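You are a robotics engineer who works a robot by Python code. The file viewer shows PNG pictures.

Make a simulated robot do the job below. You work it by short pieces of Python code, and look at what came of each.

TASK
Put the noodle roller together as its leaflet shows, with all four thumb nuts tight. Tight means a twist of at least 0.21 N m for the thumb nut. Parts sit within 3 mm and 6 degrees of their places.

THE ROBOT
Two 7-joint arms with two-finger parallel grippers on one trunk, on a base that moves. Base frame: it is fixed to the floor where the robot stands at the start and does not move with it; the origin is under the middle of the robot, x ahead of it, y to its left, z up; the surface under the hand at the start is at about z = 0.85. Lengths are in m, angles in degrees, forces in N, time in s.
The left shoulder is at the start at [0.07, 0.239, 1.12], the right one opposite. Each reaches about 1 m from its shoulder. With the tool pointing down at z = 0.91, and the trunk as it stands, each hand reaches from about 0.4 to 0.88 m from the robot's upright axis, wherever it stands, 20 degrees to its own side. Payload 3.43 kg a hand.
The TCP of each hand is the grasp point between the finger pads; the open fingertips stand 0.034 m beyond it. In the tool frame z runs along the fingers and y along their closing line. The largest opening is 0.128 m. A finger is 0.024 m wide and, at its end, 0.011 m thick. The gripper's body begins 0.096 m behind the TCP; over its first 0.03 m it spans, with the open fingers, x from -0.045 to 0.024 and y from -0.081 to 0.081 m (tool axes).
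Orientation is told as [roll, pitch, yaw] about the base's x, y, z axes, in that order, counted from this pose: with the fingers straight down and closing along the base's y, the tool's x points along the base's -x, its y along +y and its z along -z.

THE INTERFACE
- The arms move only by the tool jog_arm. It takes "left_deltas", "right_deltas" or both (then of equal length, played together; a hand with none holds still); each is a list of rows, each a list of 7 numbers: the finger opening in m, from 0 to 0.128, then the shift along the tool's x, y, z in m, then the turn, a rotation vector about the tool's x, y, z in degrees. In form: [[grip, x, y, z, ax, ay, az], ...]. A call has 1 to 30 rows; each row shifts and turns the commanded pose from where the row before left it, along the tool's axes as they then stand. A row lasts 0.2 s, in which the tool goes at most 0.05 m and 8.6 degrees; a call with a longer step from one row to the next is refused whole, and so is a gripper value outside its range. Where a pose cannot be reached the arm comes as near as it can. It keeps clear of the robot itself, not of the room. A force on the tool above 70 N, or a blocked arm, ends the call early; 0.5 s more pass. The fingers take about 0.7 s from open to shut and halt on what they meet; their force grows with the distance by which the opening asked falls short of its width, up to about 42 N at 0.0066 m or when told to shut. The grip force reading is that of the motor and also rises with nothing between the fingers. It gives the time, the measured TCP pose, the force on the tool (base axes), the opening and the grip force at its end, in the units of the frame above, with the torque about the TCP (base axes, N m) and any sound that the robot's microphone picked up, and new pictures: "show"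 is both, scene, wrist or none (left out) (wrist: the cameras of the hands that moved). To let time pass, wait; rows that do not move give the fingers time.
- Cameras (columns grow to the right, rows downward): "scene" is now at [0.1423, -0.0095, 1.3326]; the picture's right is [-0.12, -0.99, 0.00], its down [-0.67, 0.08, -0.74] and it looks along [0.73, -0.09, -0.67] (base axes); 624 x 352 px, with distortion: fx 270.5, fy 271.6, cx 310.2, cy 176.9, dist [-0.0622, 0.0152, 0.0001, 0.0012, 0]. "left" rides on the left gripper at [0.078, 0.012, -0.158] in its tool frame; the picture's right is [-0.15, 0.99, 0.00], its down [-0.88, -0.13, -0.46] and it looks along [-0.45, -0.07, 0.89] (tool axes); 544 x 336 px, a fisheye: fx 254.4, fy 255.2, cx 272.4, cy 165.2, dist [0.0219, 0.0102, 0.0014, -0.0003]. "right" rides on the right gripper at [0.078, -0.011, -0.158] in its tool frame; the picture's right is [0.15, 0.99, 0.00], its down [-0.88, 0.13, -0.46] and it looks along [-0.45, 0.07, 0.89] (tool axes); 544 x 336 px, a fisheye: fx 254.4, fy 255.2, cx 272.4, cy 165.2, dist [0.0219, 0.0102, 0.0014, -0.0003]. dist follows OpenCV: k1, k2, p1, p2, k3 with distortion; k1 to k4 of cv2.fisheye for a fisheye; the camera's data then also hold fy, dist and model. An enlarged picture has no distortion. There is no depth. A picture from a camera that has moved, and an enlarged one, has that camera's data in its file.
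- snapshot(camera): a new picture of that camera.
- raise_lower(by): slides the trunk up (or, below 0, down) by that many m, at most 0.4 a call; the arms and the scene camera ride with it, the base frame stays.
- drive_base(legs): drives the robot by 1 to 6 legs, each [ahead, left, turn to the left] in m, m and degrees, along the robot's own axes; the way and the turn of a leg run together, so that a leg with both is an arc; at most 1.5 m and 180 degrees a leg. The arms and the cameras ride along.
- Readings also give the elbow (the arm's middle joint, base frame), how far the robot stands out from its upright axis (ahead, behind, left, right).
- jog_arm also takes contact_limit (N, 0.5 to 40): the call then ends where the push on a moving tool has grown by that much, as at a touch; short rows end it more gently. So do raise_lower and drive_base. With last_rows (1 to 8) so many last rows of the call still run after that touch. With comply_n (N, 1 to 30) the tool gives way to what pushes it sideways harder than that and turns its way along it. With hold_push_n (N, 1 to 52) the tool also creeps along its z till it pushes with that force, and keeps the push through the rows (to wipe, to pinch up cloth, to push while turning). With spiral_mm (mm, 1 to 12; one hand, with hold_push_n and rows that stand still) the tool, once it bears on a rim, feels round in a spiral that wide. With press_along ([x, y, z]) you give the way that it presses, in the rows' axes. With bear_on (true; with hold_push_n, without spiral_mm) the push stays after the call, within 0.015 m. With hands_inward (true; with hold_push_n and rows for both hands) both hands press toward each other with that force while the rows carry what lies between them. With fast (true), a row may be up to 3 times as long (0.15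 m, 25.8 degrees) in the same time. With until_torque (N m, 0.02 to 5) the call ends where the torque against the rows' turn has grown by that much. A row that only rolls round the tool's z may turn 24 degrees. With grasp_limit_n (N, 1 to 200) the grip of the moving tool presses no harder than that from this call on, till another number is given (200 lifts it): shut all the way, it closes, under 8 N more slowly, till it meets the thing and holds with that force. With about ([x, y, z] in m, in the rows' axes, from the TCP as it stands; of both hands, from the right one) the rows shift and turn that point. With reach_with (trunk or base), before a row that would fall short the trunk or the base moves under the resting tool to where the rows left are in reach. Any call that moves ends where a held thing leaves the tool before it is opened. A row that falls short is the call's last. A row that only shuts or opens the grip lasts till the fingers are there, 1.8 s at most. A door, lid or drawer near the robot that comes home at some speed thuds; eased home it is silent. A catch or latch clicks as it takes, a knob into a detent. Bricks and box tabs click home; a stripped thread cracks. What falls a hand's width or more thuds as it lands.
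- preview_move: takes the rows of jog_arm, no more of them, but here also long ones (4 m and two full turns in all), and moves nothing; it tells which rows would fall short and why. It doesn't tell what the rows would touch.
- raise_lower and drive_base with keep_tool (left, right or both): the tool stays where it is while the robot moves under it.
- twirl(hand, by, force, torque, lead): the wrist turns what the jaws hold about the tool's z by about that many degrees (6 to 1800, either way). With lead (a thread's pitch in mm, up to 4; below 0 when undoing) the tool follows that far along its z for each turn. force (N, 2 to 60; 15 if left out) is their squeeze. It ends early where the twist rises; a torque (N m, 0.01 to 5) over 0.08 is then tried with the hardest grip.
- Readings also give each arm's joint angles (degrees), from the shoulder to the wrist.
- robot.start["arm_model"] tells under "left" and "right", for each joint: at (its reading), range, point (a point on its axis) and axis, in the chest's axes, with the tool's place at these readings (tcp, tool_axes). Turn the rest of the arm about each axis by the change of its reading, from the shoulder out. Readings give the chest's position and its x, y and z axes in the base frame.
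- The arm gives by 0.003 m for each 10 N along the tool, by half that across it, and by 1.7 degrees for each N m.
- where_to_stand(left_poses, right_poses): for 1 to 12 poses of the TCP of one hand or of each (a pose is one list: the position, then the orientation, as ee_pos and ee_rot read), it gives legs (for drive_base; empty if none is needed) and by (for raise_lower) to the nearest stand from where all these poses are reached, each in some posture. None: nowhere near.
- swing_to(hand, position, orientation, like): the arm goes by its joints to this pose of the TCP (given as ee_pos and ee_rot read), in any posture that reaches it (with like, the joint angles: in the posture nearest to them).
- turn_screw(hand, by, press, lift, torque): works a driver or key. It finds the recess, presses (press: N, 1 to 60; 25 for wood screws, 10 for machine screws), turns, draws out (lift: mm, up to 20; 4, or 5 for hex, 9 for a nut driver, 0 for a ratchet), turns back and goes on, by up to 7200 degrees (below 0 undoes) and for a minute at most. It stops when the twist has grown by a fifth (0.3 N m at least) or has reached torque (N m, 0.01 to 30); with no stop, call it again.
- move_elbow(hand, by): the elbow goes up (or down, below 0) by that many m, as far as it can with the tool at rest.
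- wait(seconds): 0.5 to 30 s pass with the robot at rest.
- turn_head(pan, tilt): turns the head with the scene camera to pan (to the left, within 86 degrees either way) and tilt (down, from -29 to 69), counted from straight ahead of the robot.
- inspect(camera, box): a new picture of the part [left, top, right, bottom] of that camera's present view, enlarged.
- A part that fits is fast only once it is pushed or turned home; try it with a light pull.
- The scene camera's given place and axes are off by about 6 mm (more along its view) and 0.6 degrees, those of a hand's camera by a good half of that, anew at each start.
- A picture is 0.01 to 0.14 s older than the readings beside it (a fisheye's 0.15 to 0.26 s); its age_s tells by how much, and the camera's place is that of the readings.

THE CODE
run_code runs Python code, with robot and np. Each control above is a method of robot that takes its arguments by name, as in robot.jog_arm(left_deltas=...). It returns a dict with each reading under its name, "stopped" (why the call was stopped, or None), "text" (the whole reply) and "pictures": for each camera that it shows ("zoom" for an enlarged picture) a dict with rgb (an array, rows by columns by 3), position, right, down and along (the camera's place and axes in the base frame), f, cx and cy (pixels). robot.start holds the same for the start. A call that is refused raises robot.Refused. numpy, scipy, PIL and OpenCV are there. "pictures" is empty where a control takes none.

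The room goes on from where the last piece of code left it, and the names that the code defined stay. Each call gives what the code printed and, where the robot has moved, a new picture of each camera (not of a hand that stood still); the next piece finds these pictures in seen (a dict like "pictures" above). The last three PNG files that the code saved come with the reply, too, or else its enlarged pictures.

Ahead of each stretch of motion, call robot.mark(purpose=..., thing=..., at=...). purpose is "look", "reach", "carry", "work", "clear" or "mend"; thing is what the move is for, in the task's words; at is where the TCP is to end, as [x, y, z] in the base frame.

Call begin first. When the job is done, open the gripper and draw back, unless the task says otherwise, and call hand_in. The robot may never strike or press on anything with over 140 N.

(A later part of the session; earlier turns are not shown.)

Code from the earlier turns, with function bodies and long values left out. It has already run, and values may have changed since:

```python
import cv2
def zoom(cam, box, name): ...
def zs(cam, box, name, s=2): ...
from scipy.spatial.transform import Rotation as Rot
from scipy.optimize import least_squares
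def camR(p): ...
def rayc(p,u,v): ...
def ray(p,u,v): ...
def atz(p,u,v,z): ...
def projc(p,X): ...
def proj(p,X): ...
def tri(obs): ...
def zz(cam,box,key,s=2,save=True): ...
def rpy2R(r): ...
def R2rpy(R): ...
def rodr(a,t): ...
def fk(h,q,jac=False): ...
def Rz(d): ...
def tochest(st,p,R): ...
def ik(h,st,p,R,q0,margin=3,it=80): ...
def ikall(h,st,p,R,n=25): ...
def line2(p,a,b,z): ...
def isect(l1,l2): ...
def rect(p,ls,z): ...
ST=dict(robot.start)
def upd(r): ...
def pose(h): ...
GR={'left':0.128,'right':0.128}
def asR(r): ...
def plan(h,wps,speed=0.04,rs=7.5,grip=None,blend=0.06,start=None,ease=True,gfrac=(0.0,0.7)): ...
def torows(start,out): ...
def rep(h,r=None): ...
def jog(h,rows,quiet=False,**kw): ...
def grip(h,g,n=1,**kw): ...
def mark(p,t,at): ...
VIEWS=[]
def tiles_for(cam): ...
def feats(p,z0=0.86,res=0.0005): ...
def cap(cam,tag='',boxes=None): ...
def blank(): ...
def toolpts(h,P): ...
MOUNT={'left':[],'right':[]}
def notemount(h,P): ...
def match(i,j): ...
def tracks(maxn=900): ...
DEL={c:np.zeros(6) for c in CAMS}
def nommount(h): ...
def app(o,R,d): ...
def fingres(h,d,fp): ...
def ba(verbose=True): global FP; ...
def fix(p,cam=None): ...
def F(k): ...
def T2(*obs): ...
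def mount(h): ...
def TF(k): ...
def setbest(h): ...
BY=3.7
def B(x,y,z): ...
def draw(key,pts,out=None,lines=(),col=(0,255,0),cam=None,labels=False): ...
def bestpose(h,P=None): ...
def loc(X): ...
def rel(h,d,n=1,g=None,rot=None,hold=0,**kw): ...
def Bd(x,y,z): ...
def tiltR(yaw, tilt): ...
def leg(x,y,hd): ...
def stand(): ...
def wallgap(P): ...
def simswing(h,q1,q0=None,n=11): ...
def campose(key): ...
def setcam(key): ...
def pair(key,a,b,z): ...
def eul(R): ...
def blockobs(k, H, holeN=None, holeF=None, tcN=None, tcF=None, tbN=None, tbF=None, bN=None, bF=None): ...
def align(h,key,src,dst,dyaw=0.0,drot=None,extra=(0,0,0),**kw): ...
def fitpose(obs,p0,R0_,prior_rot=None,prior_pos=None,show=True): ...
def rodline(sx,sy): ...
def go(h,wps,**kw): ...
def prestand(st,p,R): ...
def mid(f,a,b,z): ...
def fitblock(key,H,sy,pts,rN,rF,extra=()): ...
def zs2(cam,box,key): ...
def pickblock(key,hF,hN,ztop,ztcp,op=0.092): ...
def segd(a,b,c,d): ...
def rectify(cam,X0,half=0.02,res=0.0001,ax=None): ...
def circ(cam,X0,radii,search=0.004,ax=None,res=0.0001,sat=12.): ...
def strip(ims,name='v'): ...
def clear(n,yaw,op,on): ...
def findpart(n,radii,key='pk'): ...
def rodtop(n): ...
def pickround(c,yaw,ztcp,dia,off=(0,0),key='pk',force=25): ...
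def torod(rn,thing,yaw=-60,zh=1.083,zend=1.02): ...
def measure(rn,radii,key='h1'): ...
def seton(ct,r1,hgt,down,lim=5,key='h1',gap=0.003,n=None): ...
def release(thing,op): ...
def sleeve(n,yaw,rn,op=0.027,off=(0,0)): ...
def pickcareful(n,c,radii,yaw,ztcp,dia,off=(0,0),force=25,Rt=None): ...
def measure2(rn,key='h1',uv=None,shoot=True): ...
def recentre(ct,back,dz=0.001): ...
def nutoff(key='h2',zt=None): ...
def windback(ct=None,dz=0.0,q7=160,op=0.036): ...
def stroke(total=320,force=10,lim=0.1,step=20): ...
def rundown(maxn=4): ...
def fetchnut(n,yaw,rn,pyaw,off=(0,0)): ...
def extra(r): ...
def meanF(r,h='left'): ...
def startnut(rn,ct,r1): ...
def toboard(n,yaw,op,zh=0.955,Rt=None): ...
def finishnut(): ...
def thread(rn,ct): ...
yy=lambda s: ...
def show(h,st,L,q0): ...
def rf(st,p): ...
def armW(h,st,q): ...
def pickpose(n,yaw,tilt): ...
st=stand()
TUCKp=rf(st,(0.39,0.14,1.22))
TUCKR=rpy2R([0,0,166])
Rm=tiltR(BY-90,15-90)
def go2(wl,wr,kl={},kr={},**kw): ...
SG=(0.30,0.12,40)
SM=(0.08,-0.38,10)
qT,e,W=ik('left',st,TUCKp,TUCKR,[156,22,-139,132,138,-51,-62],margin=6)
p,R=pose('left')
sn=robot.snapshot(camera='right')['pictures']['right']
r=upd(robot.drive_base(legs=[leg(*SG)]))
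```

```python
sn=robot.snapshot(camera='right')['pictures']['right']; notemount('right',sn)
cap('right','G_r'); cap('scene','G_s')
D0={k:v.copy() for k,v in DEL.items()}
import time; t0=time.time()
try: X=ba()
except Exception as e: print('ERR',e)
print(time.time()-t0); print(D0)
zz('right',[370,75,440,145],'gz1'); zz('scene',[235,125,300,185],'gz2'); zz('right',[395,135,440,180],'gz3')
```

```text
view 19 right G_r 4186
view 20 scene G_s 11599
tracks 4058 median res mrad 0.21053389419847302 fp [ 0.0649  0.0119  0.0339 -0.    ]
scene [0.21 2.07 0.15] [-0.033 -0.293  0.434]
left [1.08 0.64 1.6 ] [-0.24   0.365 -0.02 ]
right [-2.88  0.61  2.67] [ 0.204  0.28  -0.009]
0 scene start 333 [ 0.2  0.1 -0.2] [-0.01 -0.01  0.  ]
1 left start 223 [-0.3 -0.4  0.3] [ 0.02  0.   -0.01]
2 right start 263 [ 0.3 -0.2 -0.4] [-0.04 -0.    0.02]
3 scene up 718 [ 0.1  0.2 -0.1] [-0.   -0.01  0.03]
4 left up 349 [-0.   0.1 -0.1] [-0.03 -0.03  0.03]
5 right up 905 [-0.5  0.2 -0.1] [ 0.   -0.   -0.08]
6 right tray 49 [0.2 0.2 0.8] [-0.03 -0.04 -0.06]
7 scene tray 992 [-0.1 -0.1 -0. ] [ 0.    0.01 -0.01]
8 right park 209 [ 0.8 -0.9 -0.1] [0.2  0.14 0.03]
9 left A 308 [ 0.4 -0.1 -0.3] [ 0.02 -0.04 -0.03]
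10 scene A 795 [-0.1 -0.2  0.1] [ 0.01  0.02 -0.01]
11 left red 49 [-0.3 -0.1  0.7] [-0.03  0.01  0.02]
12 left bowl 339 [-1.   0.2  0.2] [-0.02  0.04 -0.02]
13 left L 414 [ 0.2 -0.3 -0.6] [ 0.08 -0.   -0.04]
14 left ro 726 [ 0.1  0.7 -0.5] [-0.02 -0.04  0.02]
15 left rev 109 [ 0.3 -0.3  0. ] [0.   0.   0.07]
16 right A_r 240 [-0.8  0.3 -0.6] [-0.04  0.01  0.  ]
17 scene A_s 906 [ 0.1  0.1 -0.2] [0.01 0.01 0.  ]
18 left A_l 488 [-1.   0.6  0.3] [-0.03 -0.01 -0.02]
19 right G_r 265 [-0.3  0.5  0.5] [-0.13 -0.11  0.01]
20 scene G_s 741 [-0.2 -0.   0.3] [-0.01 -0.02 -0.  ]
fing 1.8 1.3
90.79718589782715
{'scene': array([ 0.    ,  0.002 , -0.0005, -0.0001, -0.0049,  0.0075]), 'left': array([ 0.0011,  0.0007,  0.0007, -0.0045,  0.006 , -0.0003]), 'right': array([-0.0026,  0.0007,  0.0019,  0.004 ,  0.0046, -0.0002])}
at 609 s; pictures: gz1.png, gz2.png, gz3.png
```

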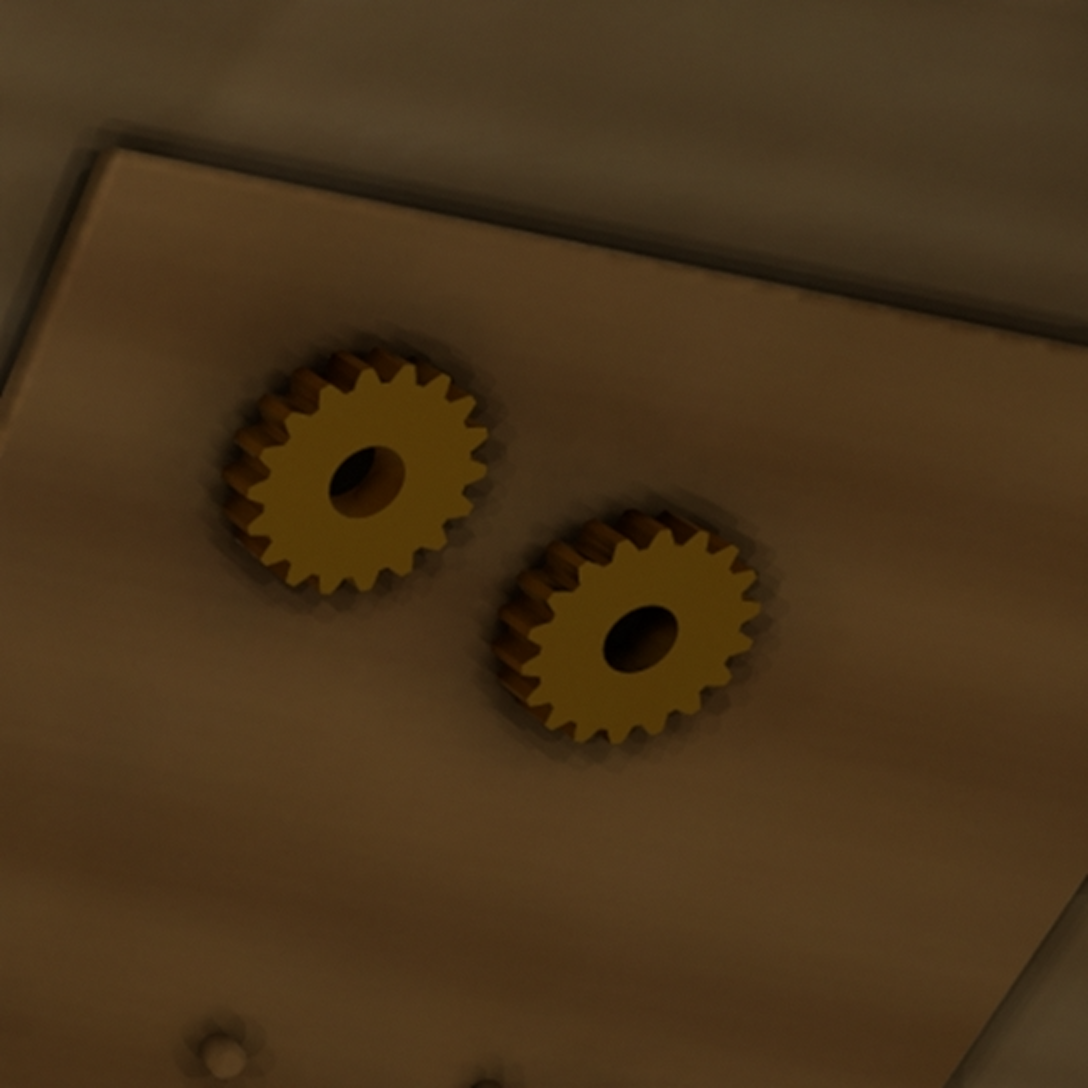

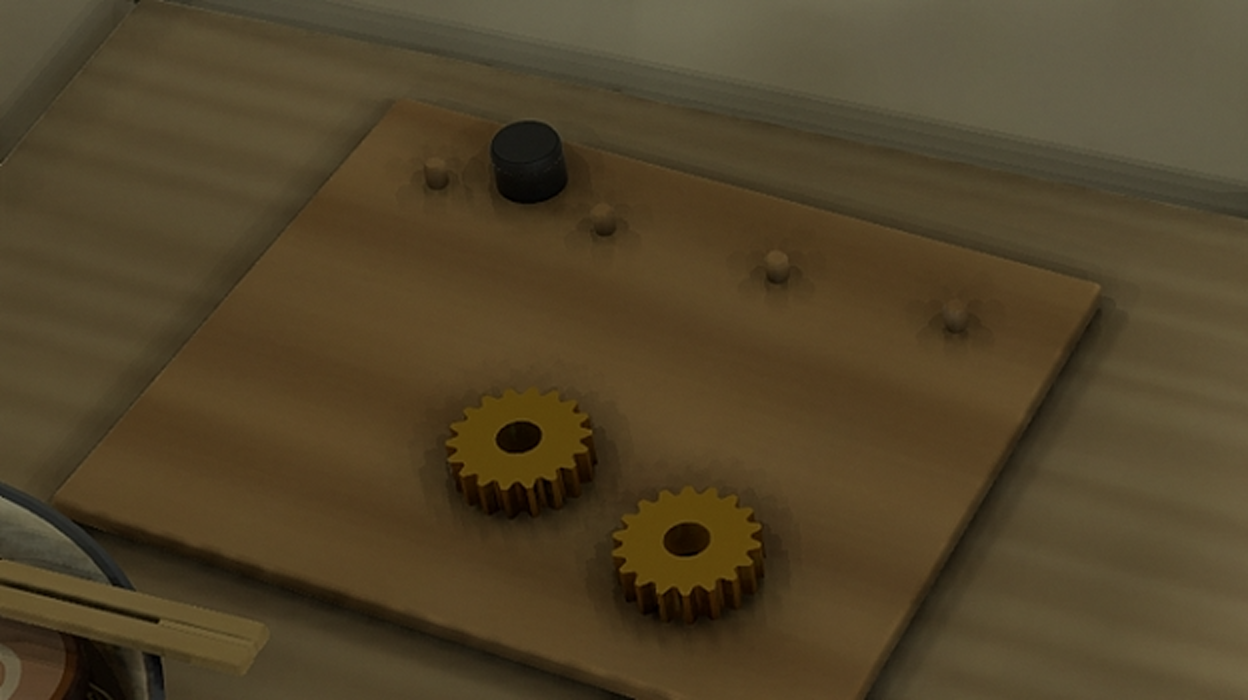

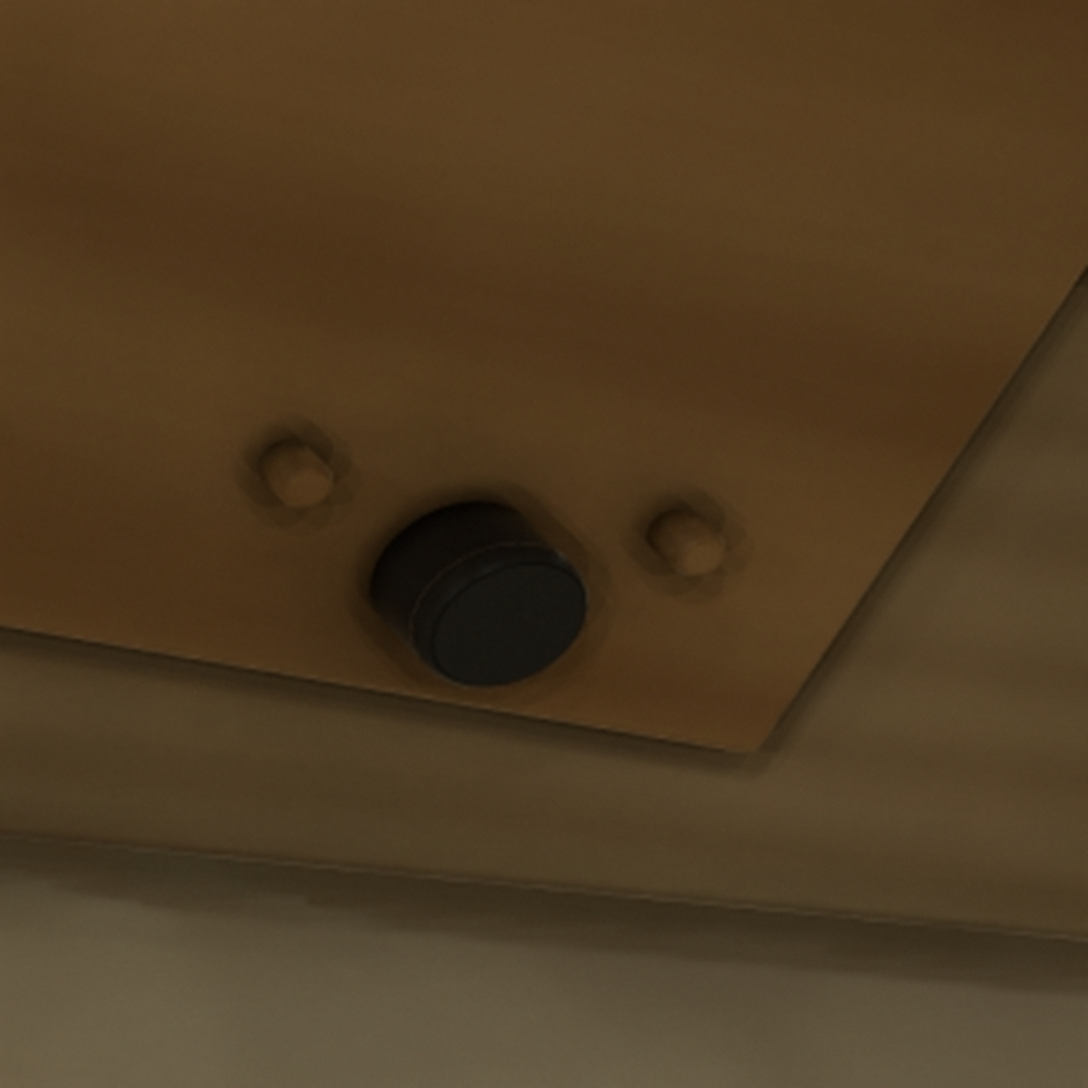

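```python
def teeth(cam,X0,ax=None,r=0.0187,N=None,rng_=None):
    ax=np.eye(3) if ax is None else ax
    t=np.linspace(0,2*np.pi,720,endpoint=False); Pw=np.array(X0)+r*(np.cos(t)[:,None]*ax[:,0]+np.sin(t)[:,None]*ax[:,1])
    uv=proj(cam,Pw).astype(np.float32); v=cv2.remap(cam['rgb'],uv[None,:,0],uv[None,:,1],cv2.INTER_LINEAR)[0].astype(float)
    s=v[:,0]+v[:,1]-2*v[:,2]; w=np.ones(720)
    if rng_ is not None:
        d=(np.degrees(t)-rng_[0])%360; L=rng_[1]-rng_[0]; w=np.where(d<L,np.sin(np.pi*d/L)**.5 if False else 1.,0.)
    s=(s-np.average(s,weights=w))*w; A=[abs((s*np.exp(1j*k*t)).sum()) for k in range(12,26)]
    N=N or 12+int(np.argmax(A)); ph=np.degrees(np.angle((s*np.exp(1j*N*t)).sum()))/N
    return N,ph%(360/N)
g2,e2=T2(('gz1',367,482),('gz2',686,539)); g1,e1=T2(('gz1',641,639),('gz2',519,437)); cp,e3=T2(('gz3',510,623),('gz2',527,142))
print(g1,e1,g2,e2,cp,e3)
for n,g in (('g1',g1),('g2',g2)):
    for k in ('gz1','gz2'):
        c,sc,im=circ(F(k),g,[0.0062],search=0.002); print(n,k,c,sc,teeth(F(k),c))
# thickness from tooth edges in scene picture
for (a,b) in (((674,595),(674,622)),((692,595),(692,622)),((514,488),(515,517))):
    A=atz(F('gz2'),*a,g1[2]); 
    zs=np.linspace(0.85,0.872,221); uv=proj(F('gz2'),np.c_[np.full(221,A[0]),np.full(221,A[1]),zs]); print('thick',g1[2]-zs[np.argmin(abs(uv[:,1]-b[1]))])
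im1,_=rectify(F('gz1'),g2,0.026,0.0001); im2,_=rectify(F('gz2'),g2,0.026,0.0001); strip([np.clip(im1*1.8,0,255).astype(np.uint8),np.clip(im2*1.8,0,255).astype(np.uint8)])
print(T2(('gz1',118,149),('gz2',1099,286)) , T2(('gz3',757,752),('gz2',399,100)))
```

```text
[0.9245 0.564  0.875 ] [1.0, 1.0] [0.9065 0.5039 0.8745] [0.9, 0.9] [1.0317 0.6185 0.8801] [1.1, 1.1]
g1 gz1 [0.9248 0.565  0.875 ] 3.1293416023254395 (18, np.float64(16.67432707580431))
g1 gz2 [0.9239 0.563  0.875 ] 3.230377674102783 (18, np.float64(16.730477388594476))
g2 gz1 [0.9067 0.5048 0.8745] 2.7733397483825684 (18, np.float64(5.311858528116032))
g2 gz2 [0.9061 0.5028 0.8745] 3.0879969596862793 (18, np.float64(5.3198326834515655))
thick 0.010742025392816101
thick 0.010742025392816101
thick 0.011442025392816024
(array([0.8381, 0.3547, 1.0718]), [0.0, 0.0]) (array([1.0549, 0.6794, 0.8612]), [1.2, 1.2])
at 609 s; pictures: v.png
```

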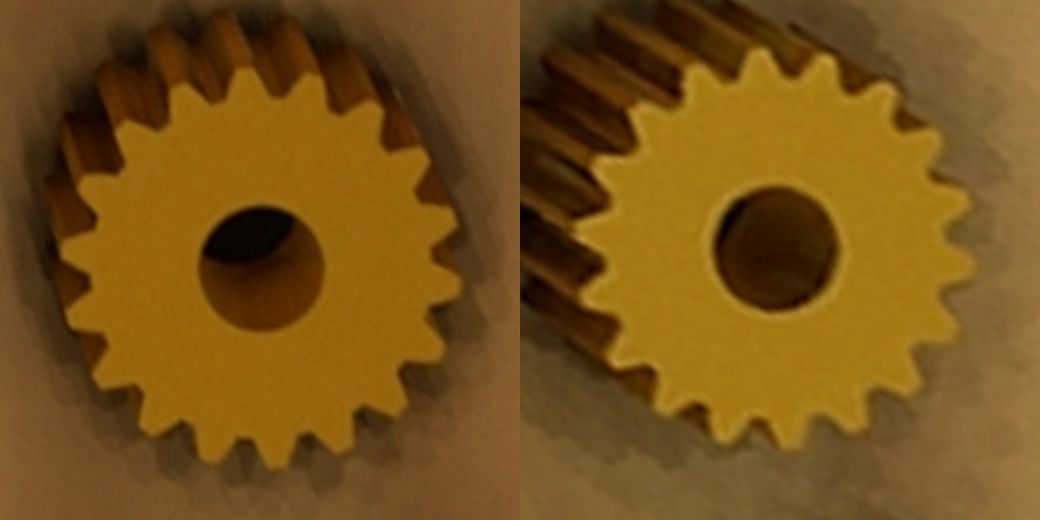

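```python
GOFF=np.array([0.0015,0,0.0312])
Rg=tiltR(16.7,15); c=np.array([0.926,0.5655,0.8595+0.0065]); tp=c-Rg@GOFF; print(tp)
mark('reach','gear',tp)
setbest('right')
go('right',[(tp+[-0.005,-0.04,0.14],Rg),(tp+[0,0,0.03],Rg)],speed=0.045,grip=0.052)
def look(h,X,half,key,save=True):
    sn=robot.snapshot(camera=h)['pictures'][h]
    if h!='scene': notemount(h,sn)
    u,v=proj(fix(sn,h),X)[0]; W,H=(624,352) if h=='scene' else (544,336)
    hx=half*1.77 if h=='scene' else half
    u=min(max(u,hx),W-hx); v=min(max(v,half),H-half)
    return zz(h,[u-hx,v-half,u+hx,v+half],key,save=save)
look('right',[0.926,0.5655,0.872],50,'gp1'); look('scene',[0.926,0.5655,0.88],22,'gp2')
```

```text
[0.9197 0.5636 0.8965]
right t 613.0 pos [0.9228, 0.5631, 0.9262] rot [0.0, -15.3, 16.5] F [0.1, -1.1, -0.7] T [0.02, 0.02, -0.02] open 0.0514 gf 0.1 
   q [82.3, 13.0, -98.3, 67.8, -108.9, 75.6, -96.0] elbow [0.8679, 0.211, 1.2294] stopped None
   TEXT: ["right joints allow a turn about the tool's z of: [290.0, -70.0]"]
at 613 s; pictures: scene, right, gp1.png, gp2.png
```

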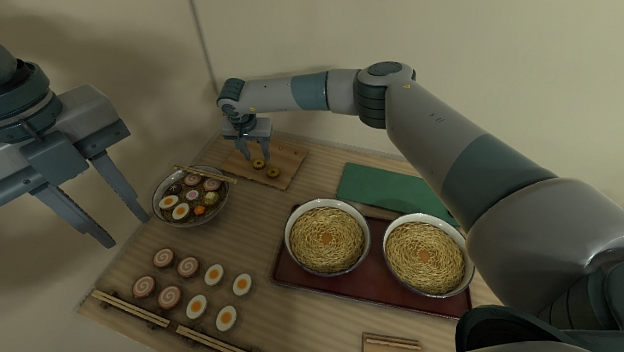

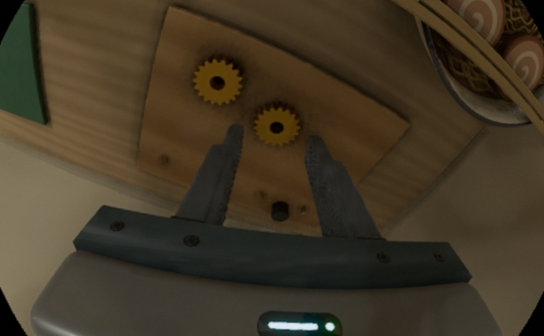

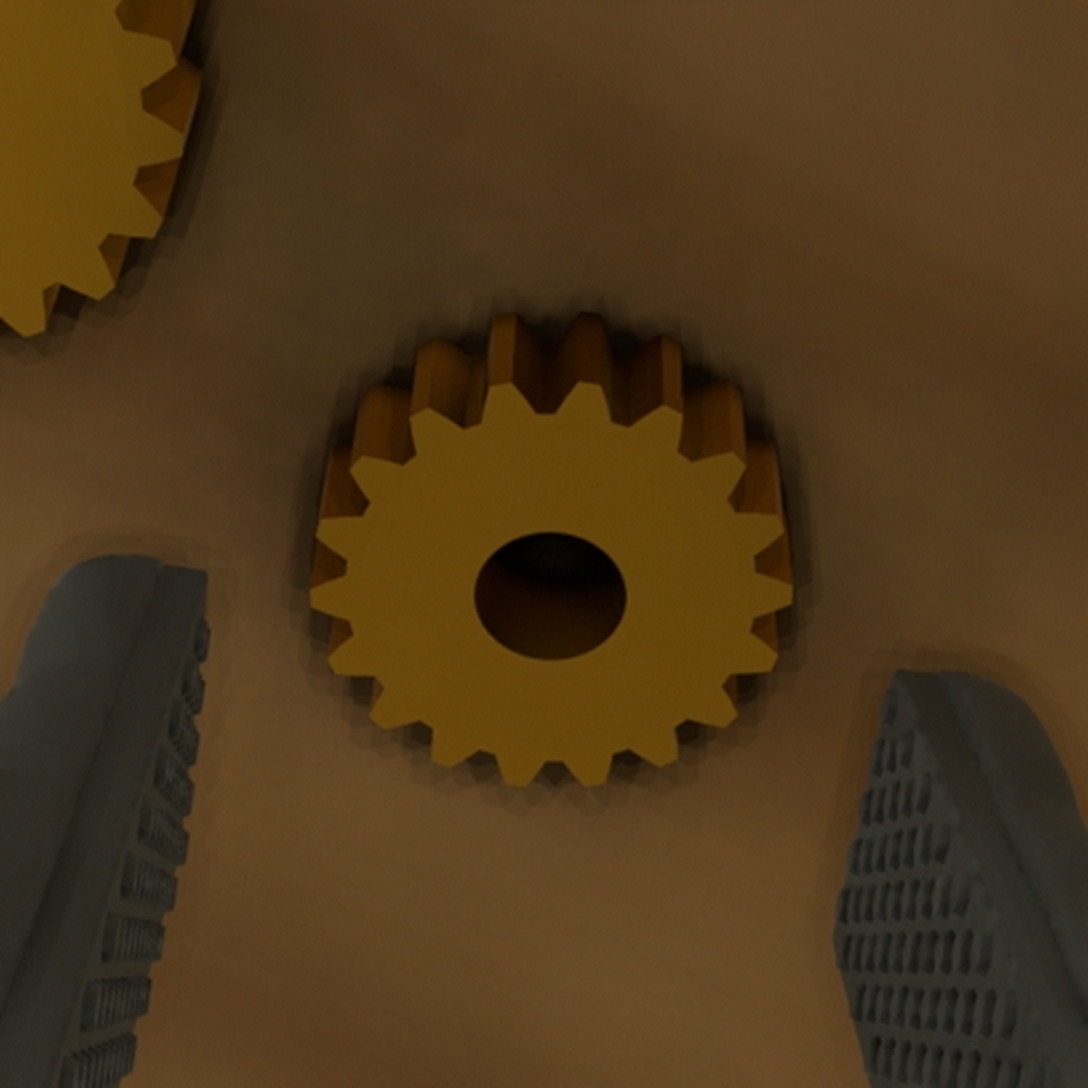

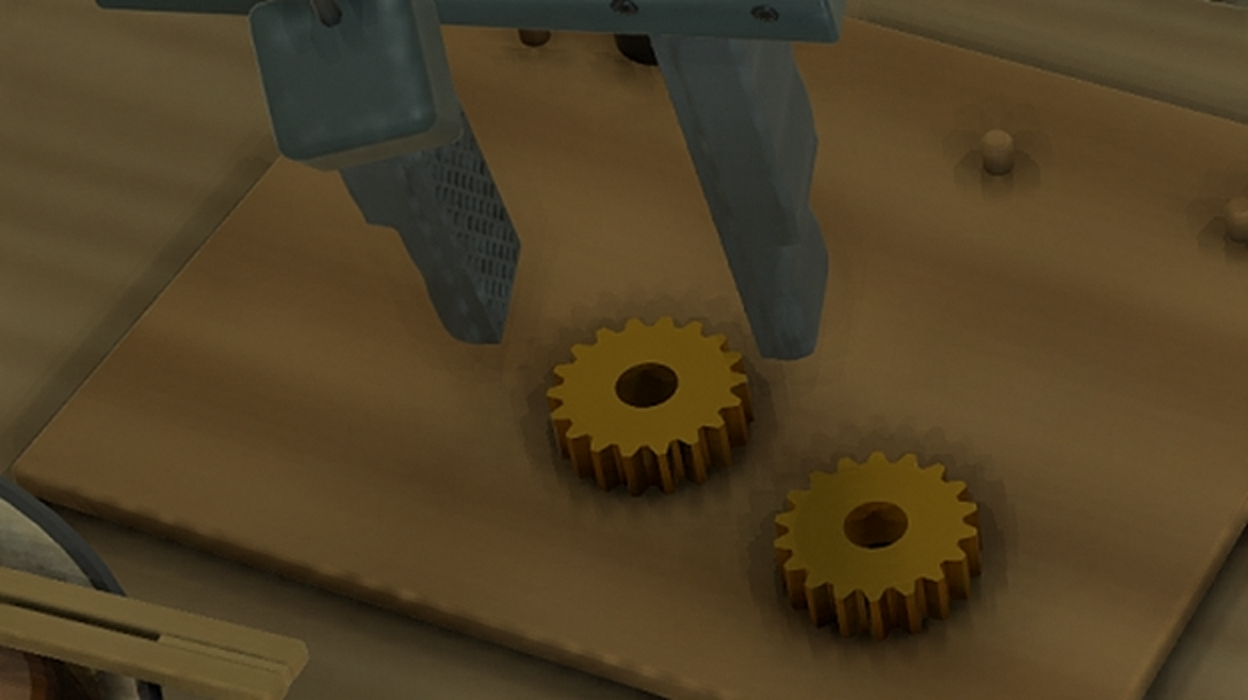

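```python
from scipy.ndimage import map_coordinates
def gearmodel(rt,rr,at,ar,rb):
    """outline sample points and outward normals (2D)"""
    pts=[];nr=[]
    pol=lambda r,a: np.array([r*np.cos(np.radians(a)),r*np.sin(np.radians(a))])
    for k in range(18):
        a=20*k; V=[pol(rr,a-ar),pol(rt,a-at),pol(rt,a+at),pol(rr,a+ar),pol(rr,a+20-ar)]
        for i,ts in ((0,(.3,.5,.7)),(1,(.5,)),(2,(.3,.5,.7)),(3,(.5,))):
            d=V[i+1]-V[i]; n=np.array([d[1],-d[0]])/np.linalg.norm(d)
            for t in ts: pts.append(V[i]+t*d); nr.append(n)
    for a in np.arange(0,360,7.5): pts.append(pol(rb,a)); nr.append(-pol(1,a))
    return np.array(pts),np.array(nr)
def edgefind(cam,X,N,w=0.0007,sign=True):
    """X world points, N world normals: returns pixel edge points, pixel normals, strength"""
    im=cam.get('_g')
    if im is None:
        f=cv2.GaussianBlur(cam['rgb'].astype(np.float32),(0,0),1.2); im=cam['_g']=f
    s=np.linspace(-w,w,41); uv=proj(cam,(X[:,None]+s[None,:,None]*N[:,None]).reshape(-1,3)).reshape(len(X),41,2).astype(np.float32)
    v=cv2.remap(im,uv[...,0],uv[...,1],cv2.INTER_LINEAR)
    g=np.gradient(v,axis=1); g=-(g[...,0]*.3+g[...,1]-g[...,2]) if sign else np.linalg.norm(g,axis=2)
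    g=g*np.exp(-(s/w)**2*.5); i=np.clip(g.argmax(1),1,39); a=np.arange(len(X)); y0,y1,y2=g[a,i-1],g[a,i],g[a,i+1]
    off=np.clip(0.5*(y0-y2)/np.minimum(y0-2*y1+y2,-1e-9),-1,1); sv=s[i]+off*(s[1]-s[0])
    return proj(cam,X+sv[:,None]*N),y1
GM=np.array([0.0202,0.0172,2.0,7.0,0.0063])
def fitgear(cams,c,R,free=(1,1,1,0,0,1),shape=False,it=5,w=0.0009):
    global GM
    c=np.array(c,float); R=R.copy(); fr=np.array(list(free)+[shape]*5,bool)
    def mod(x):
        p,n=gearmodel(*(GM+x[6:])); Rr=R@Rot.from_rotvec(x[3:6]).as_matrix()
        return c+x[:3]+p@Rr[:,:2].T,n@Rr[:,:2].T,Rr
    for k in range(it):
        X,N,Rr=mod(np.zeros(11)); Tn=np.cross(Rr[:,2],N); E=[edgefind(cm,X,N,w*(1 if k<2 else .6)) for cm in cams]
        def f(y):
            x=np.zeros(11); x[fr]=y; X,N,Rr=mod(x); Tn=np.cross(Rr[:,2],N); out=[]
            for cm,(e,st_) in zip(cams,E):
                a=proj(cm,X); t=proj(cm,X+1e-4*Tn)-a; t/=np.linalg.norm(t,axis=1)[:,None]; d=e-a
                out.append((t[:,0]*d[:,1]-t[:,1]*d[:,0])*np.clip(st_/np.percentile(st_,70),0,1))
            return np.concatenate(out)
        sc=np.array([1e-3]*3+[1e-2]*3+[1e-3,1e-3,1,1,1e-3])[fr]
        s=least_squares(lambda y:f(y*sc),np.zeros(fr.sum()),loss='cauchy',f_scale=0.7,diff_step=None); x=np.zeros(11); x[fr]=s.x*sc
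        R=mod(x)[2]; c=c+x[:3]; GM=GM+x[6:]
    return c,R,float(np.median(abs(s.fun)))
f1=F('gp1'); c0=atz(f1,550,596,0.872)
c,R,e=fitgear([f1],c0,Rz(16.7),free=(1,1,0,0,0,1),shape=True); print(c,R2rpy(R@np.diag([-1,1,-1])),e,GM)
GM0=GM.copy(); d0=np.linalg.norm(c-f1['position'])
for k,uv in (('gz1',(641,639)),('gz2',(519,437)),('gp2',(647,385))):
    GM=GM0.copy(); fk_=F(k); cc,RR,e=fitgear([fk_],atz(fk_,*uv,0.872),R,free=(1,1,1,0,0,1)); print(k,cc,e,np.linalg.norm(cc-fk_['position']))
GM=GM0.copy()
print(T2(('gp1',550,596),('gz1',641,639)),T2(('gp1',550,596),('gz2',519,437)),T2(('gp1',550,596),('gp2',647,385)))
for (a,b) in (((505,383),(508,314)),((590,383),(588,312))):
    A=atz(f1,*a,0.872); zs=np.linspace(0.85,0.872,221); uv=proj(f1,np.c_[np.full(221,A[0]),np.full(221,A[1]),zs]); print('thick',0.872-zs[np.argmin(abs(uv[:,1]-b[1]))])
```

```text
[0.9278 0.5666 0.872 ] [ 0.      0.     16.6824] 0.20472304559850518 [0.02   0.017  2.7032 7.7162 0.0062]
gz1 [0.924  0.563  0.8779] 0.17948259167055552 0.5873453508394813
gz2 [0.9209 0.5608 0.8786] 0.11252412369026582 0.8780377782680338
gp2 [0.921  0.5609 0.8783] 0.12173887913889211 0.8796730202016008
(array([0.925 , 0.5652, 0.8758]), [0.6, 0.6]) (array([0.9309, 0.568 , 0.8667]), [0.1, 0.1]) (array([0.9311, 0.5681, 0.8663]), [0.2, 0.2])
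thick 0.011199999999999988
thick 0.011499999999999955
at 613 s; pictures: none, as the robot has not moved
```

```python
p,R=setcam('gp1'); cg=atz(f1,*proj(f1,c)[0],0.871); tp=np.array([cg[0],cg[1],0.866])-R@GOFF; d=tp-p; print(d)
g=GR['right']
def wrow(R,dw,g): return [float(g)]+[float(x) for x in R.T@np.array(dw,float)]+[0,0,0]
rows=[wrow(R,[d[0],d[1],-0.003],g)]+[wrow(R,[0,0,-0.005],g)]*4+[wrow(R,[0,0,-0.003],g)]+[wrow(R,[0,0,-0.0012],g)]*7
r=jog('right',rows,contact_limit=3)
look('right',[cg[0],cg[1],0.871],50,'gp3'); print(campose('gp3')[0])
```

```text
[-0.0001  0.0007 -0.0278]
right t 616.4 pos [0.9217, 0.5653, 0.8934] rot [0.0, -15.3, 16.5] F [-0.5, 1.1, 0.7] T [-0.02, 0.01, 0.04] open 0.0514 gf 0.0 
   q [79.9, 11.9, -99.2, 65.4, -110.2, 73.3, -96.3] elbow [0.8613, 0.2172, 1.2101] stopped stopped in row 13 (right hand): the force on the tool changed by as much as was asked; the commanded pose now lies on the row's line, as far along as the tool got
   TEXT: ["right joints allow a turn about the tool's z of: [290.0, -70.0]", "stopped in row 13 (right hand): the force on the tool changed by as much as was asked; the commanded pose now lies on the row's line, as far along as the tool got"]
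[0.9222 0.5655 0.8931]
at 616 s; pictures: scene, right, gp3.png
```

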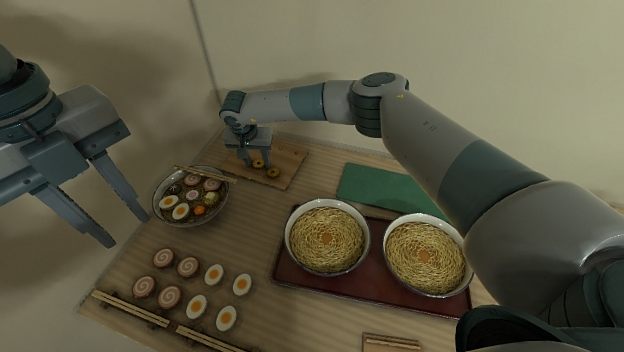

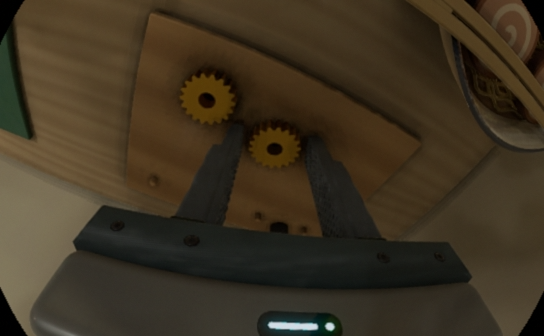

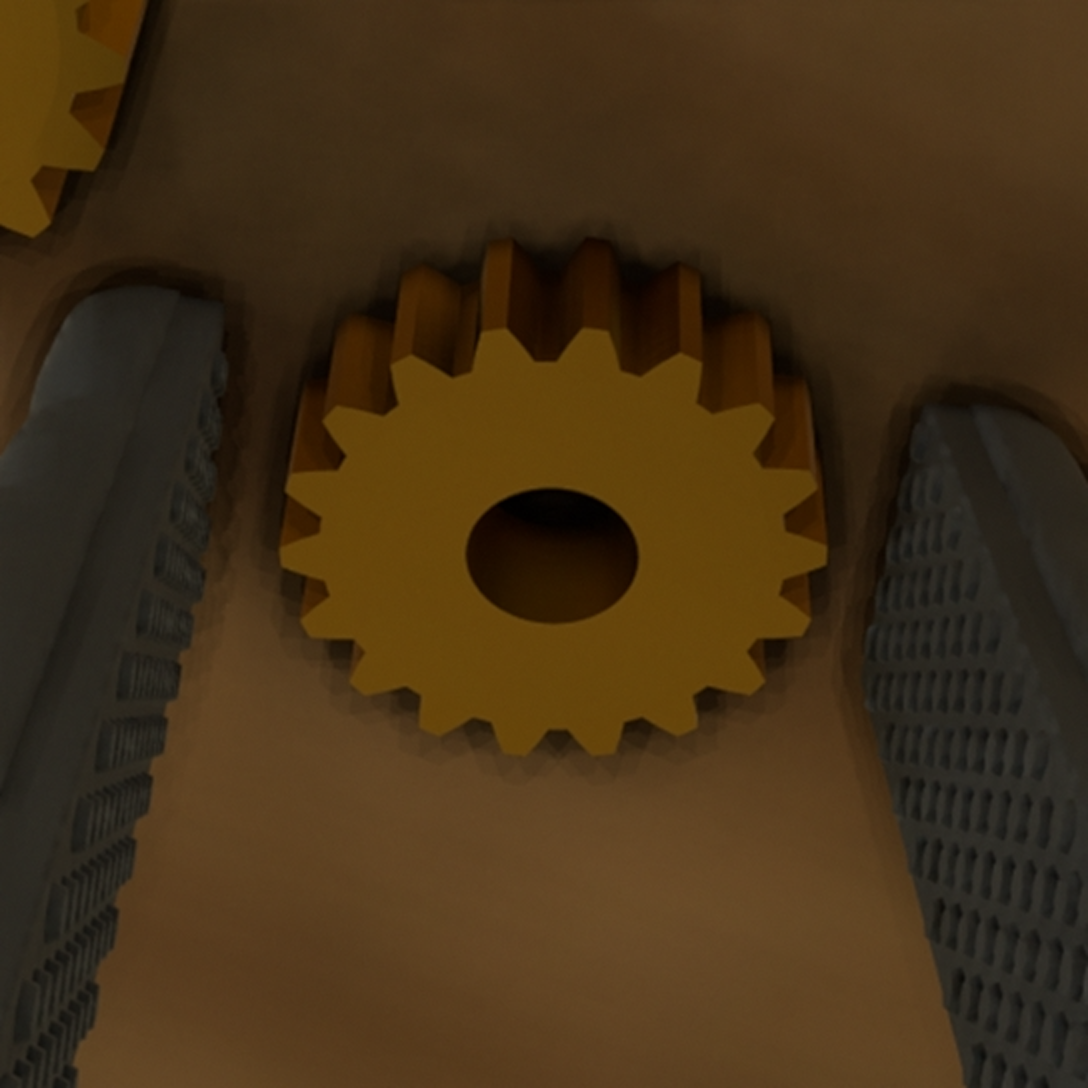

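```python
p,R=setbest('right'); print(p)
tf=TF('gp3'); dn=R.T@[0,0,-1]; Rin=R.T@Rz(16.7)
def atplane(cam,u,v,X0,n):
    d=ray(cam,u,v); o=np.array(cam['position']); return o+d*((np.array(X0)-o)@n)/(d@n)
ci=atplane(tf,552,555,R.T@(np.array([p[0],p[1],0.8695])-p),dn)
ci,Ri,e=fitgear([tf],ci,Rin,free=(1,1,1,1,1,1)); print(ci,e,'normal',Ri[:,2],'vs',-dn,'depth along axis',ci@dn,'corner',np.array([.012,0,.034])@dn)
print(T2(('gp1',550.5,596),('gp3',552,555.5)))
r=jog('right',[wrow(R,[0,0,0.001],0.047),[0.025,0,0,0,0,0,0]],grasp_limit_n=35)
look('right',[cg[0],cg[1],0.8695],50,'gp4'); tf=TF('gp4')
ci,Ri,e=fitgear([tf],ci,Ri,free=(1,1,1,1,1,1),w=0.0012); print(ci,e,Ri)
```

```text
[0.922  0.5654 0.8933]
[-0.0002 -0.0003  0.0233] 0.2129806139661357 normal [-0.2629 -0.0005 -0.9648] vs [-0.263   0.0004 -0.9648] depth along axis 0.022432666371929057 corner 0.03595899378607568
(array([0.9301, 0.5677, 0.8682]), [0.1, 0.1])
right t 617.2 pos [0.9216, 0.5644, 0.8948] rot [-0.1, -14.9, 16.5] F [-0.3, -0.2, 0.0] T [0.0, 0.0, 0.02] open 0.0358 gf 32.2 
   q [80.0, 11.9, -99.2, 65.4, -110.0, 73.5, -96.4] elbow [0.862, 0.2177, 1.2138] stopped None
   TEXT: ["right joints allow a turn about the tool's z of: [290.0, -70.0]"]
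[-0.0004 -0.0002  0.0237] 0.29531876301673476 [[-0.9652  0.0027 -0.2614]
 [ 0.003   1.     -0.0007]
 [ 0.2613 -0.0015 -0.9652]]
at 617 s; pictures: scene, right, gp4.png
```

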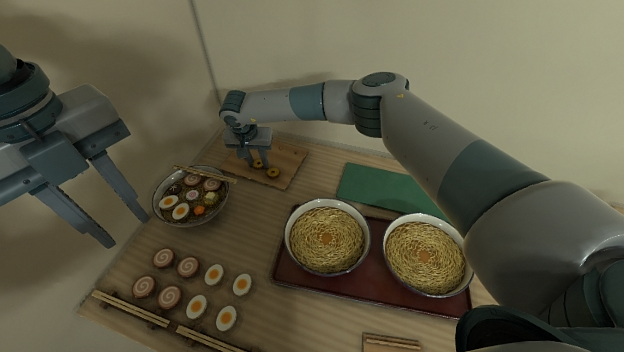

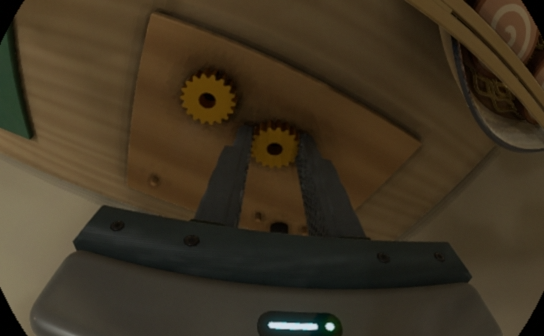

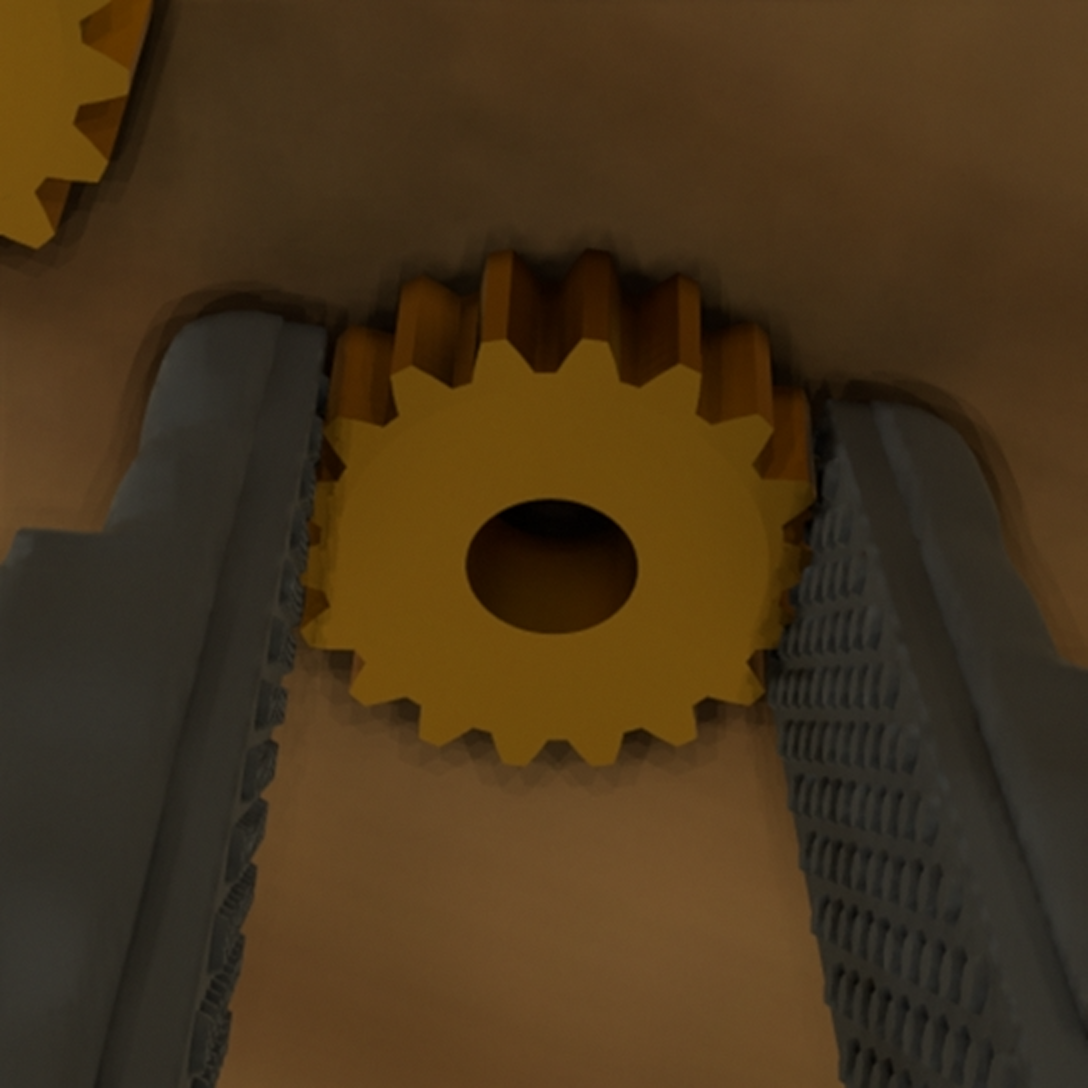

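```python
GM=GM*np.array([1.01,1.01,1,1,1.01]); ci,Ri,e=fitgear([tf],ci,Ri,free=(1,1,1,1,1,1)); print(ci,ci@dn); GIN=(ci.copy(),Ri.copy())
def carrypose(st,z=1.13): return rf(st,(0.43,-0.21,z)),tiltR(st[2]+BY-90-10,-40)
p,R=setbest('right'); st=stand(); cp_,cR=carrypose(st)
mark('carry','gear',B(0,-0.10,0.9265)-Rm[:,2]*0.03)
go('right',[(p+[0,0,0.035],None),(p+[-0.03,-0.06,0.13],Rot.from_matrix(np.array([R,cR])).mean(weights=[.78,.22]).as_matrix()),(cp_,cR)],speed=0.035,blend=0.03)
assert ST['right_opening']>0.033
r=upd(robot.drive_base(legs=[leg(*SM)])); print(ST['robot x, y, heading'],ST['stopped'],extra(r)); rep('right')
```

```text
[-0.0011 -0.0001  0.0255] 0.024343533558439854
right t 621.4 pos [0.7655, 0.2409, 1.1294] rot [0.4, 39.9, -54.9] F [0.3, 0.6, -1.2] T [0.02, -0.01, -0.01] open 0.0356 gf 31.2 
   q [79.2, 73.2, -72.8, 134.8, -71.4, 60.4, -25.9] elbow [0.8847, -0.2205, 1.2732] stopped None
   TEXT: ["right joints allow a turn about the tool's z of: [200.0, -140.0]"]
[0.0731, -0.3873, 10.6] None []
right t 625.4 pos [0.5394, -0.5146, 1.129] rot [0.1, 39.9, -85.6] F [-0.3, -0.4, -1.7] T [-0.03, -0.04, -0.02] open 0.0356 gf 31.6 
   q [79.0, 73.2, -72.9, 134.8, -71.4, 60.2, -25.9] elbow [0.4118, -0.9709, 1.2729] stopped None
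at 625 s; pictures: scene, right, left
```

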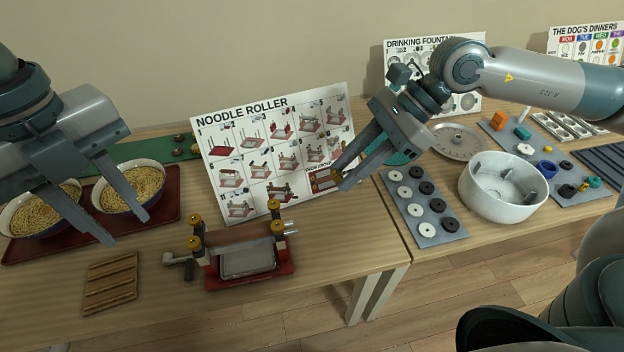

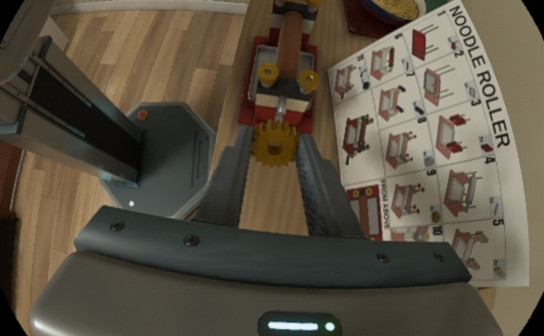

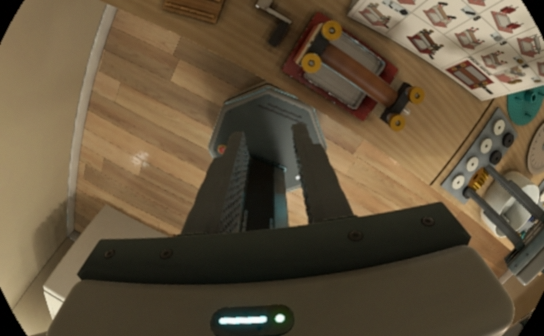

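```python
look('right',B(0,-0.125,0.945),30,'m1'); look('scene',B(0,-0.115,0.945),18,'m2'); look('left',B(0,-0.115,0.945),25,'m3')
zz('scene',[440,130,570,240],'wb',save=False)
sn=fix(robot.snapshot(camera='scene')['pictures']['scene'],'scene')
for z in (0.90,0.92,0.94):
    print(z,[atz(sn,u,v,z).round(3) for u,v in ((463,172),(548,183),(500,152),(512,204))])
print('base',atz(sn,503,224,0.852))
```

```text
0.9 [array([ 0.67 , -0.927,  0.9  ]), array([ 0.586, -1.159,  0.9  ]), array([ 0.731, -1.098,  0.9  ]), array([ 0.537, -1.   ,  0.9  ])]
0.92 [array([ 0.655, -0.909,  0.92 ]), array([ 0.573, -1.133,  0.92 ]), array([ 0.713, -1.074,  0.92 ]), array([ 0.526, -0.979,  0.92 ])]
0.94 [array([ 0.639, -0.891,  0.94 ]), array([ 0.56 , -1.107,  0.94 ]), array([ 0.695, -1.05 ,  0.94 ]), array([ 0.515, -0.959,  0.94 ])]
base [ 0.5066 -0.979   0.852 ]
at 625 s; pictures: m1.png, m2.png, m3.png
```

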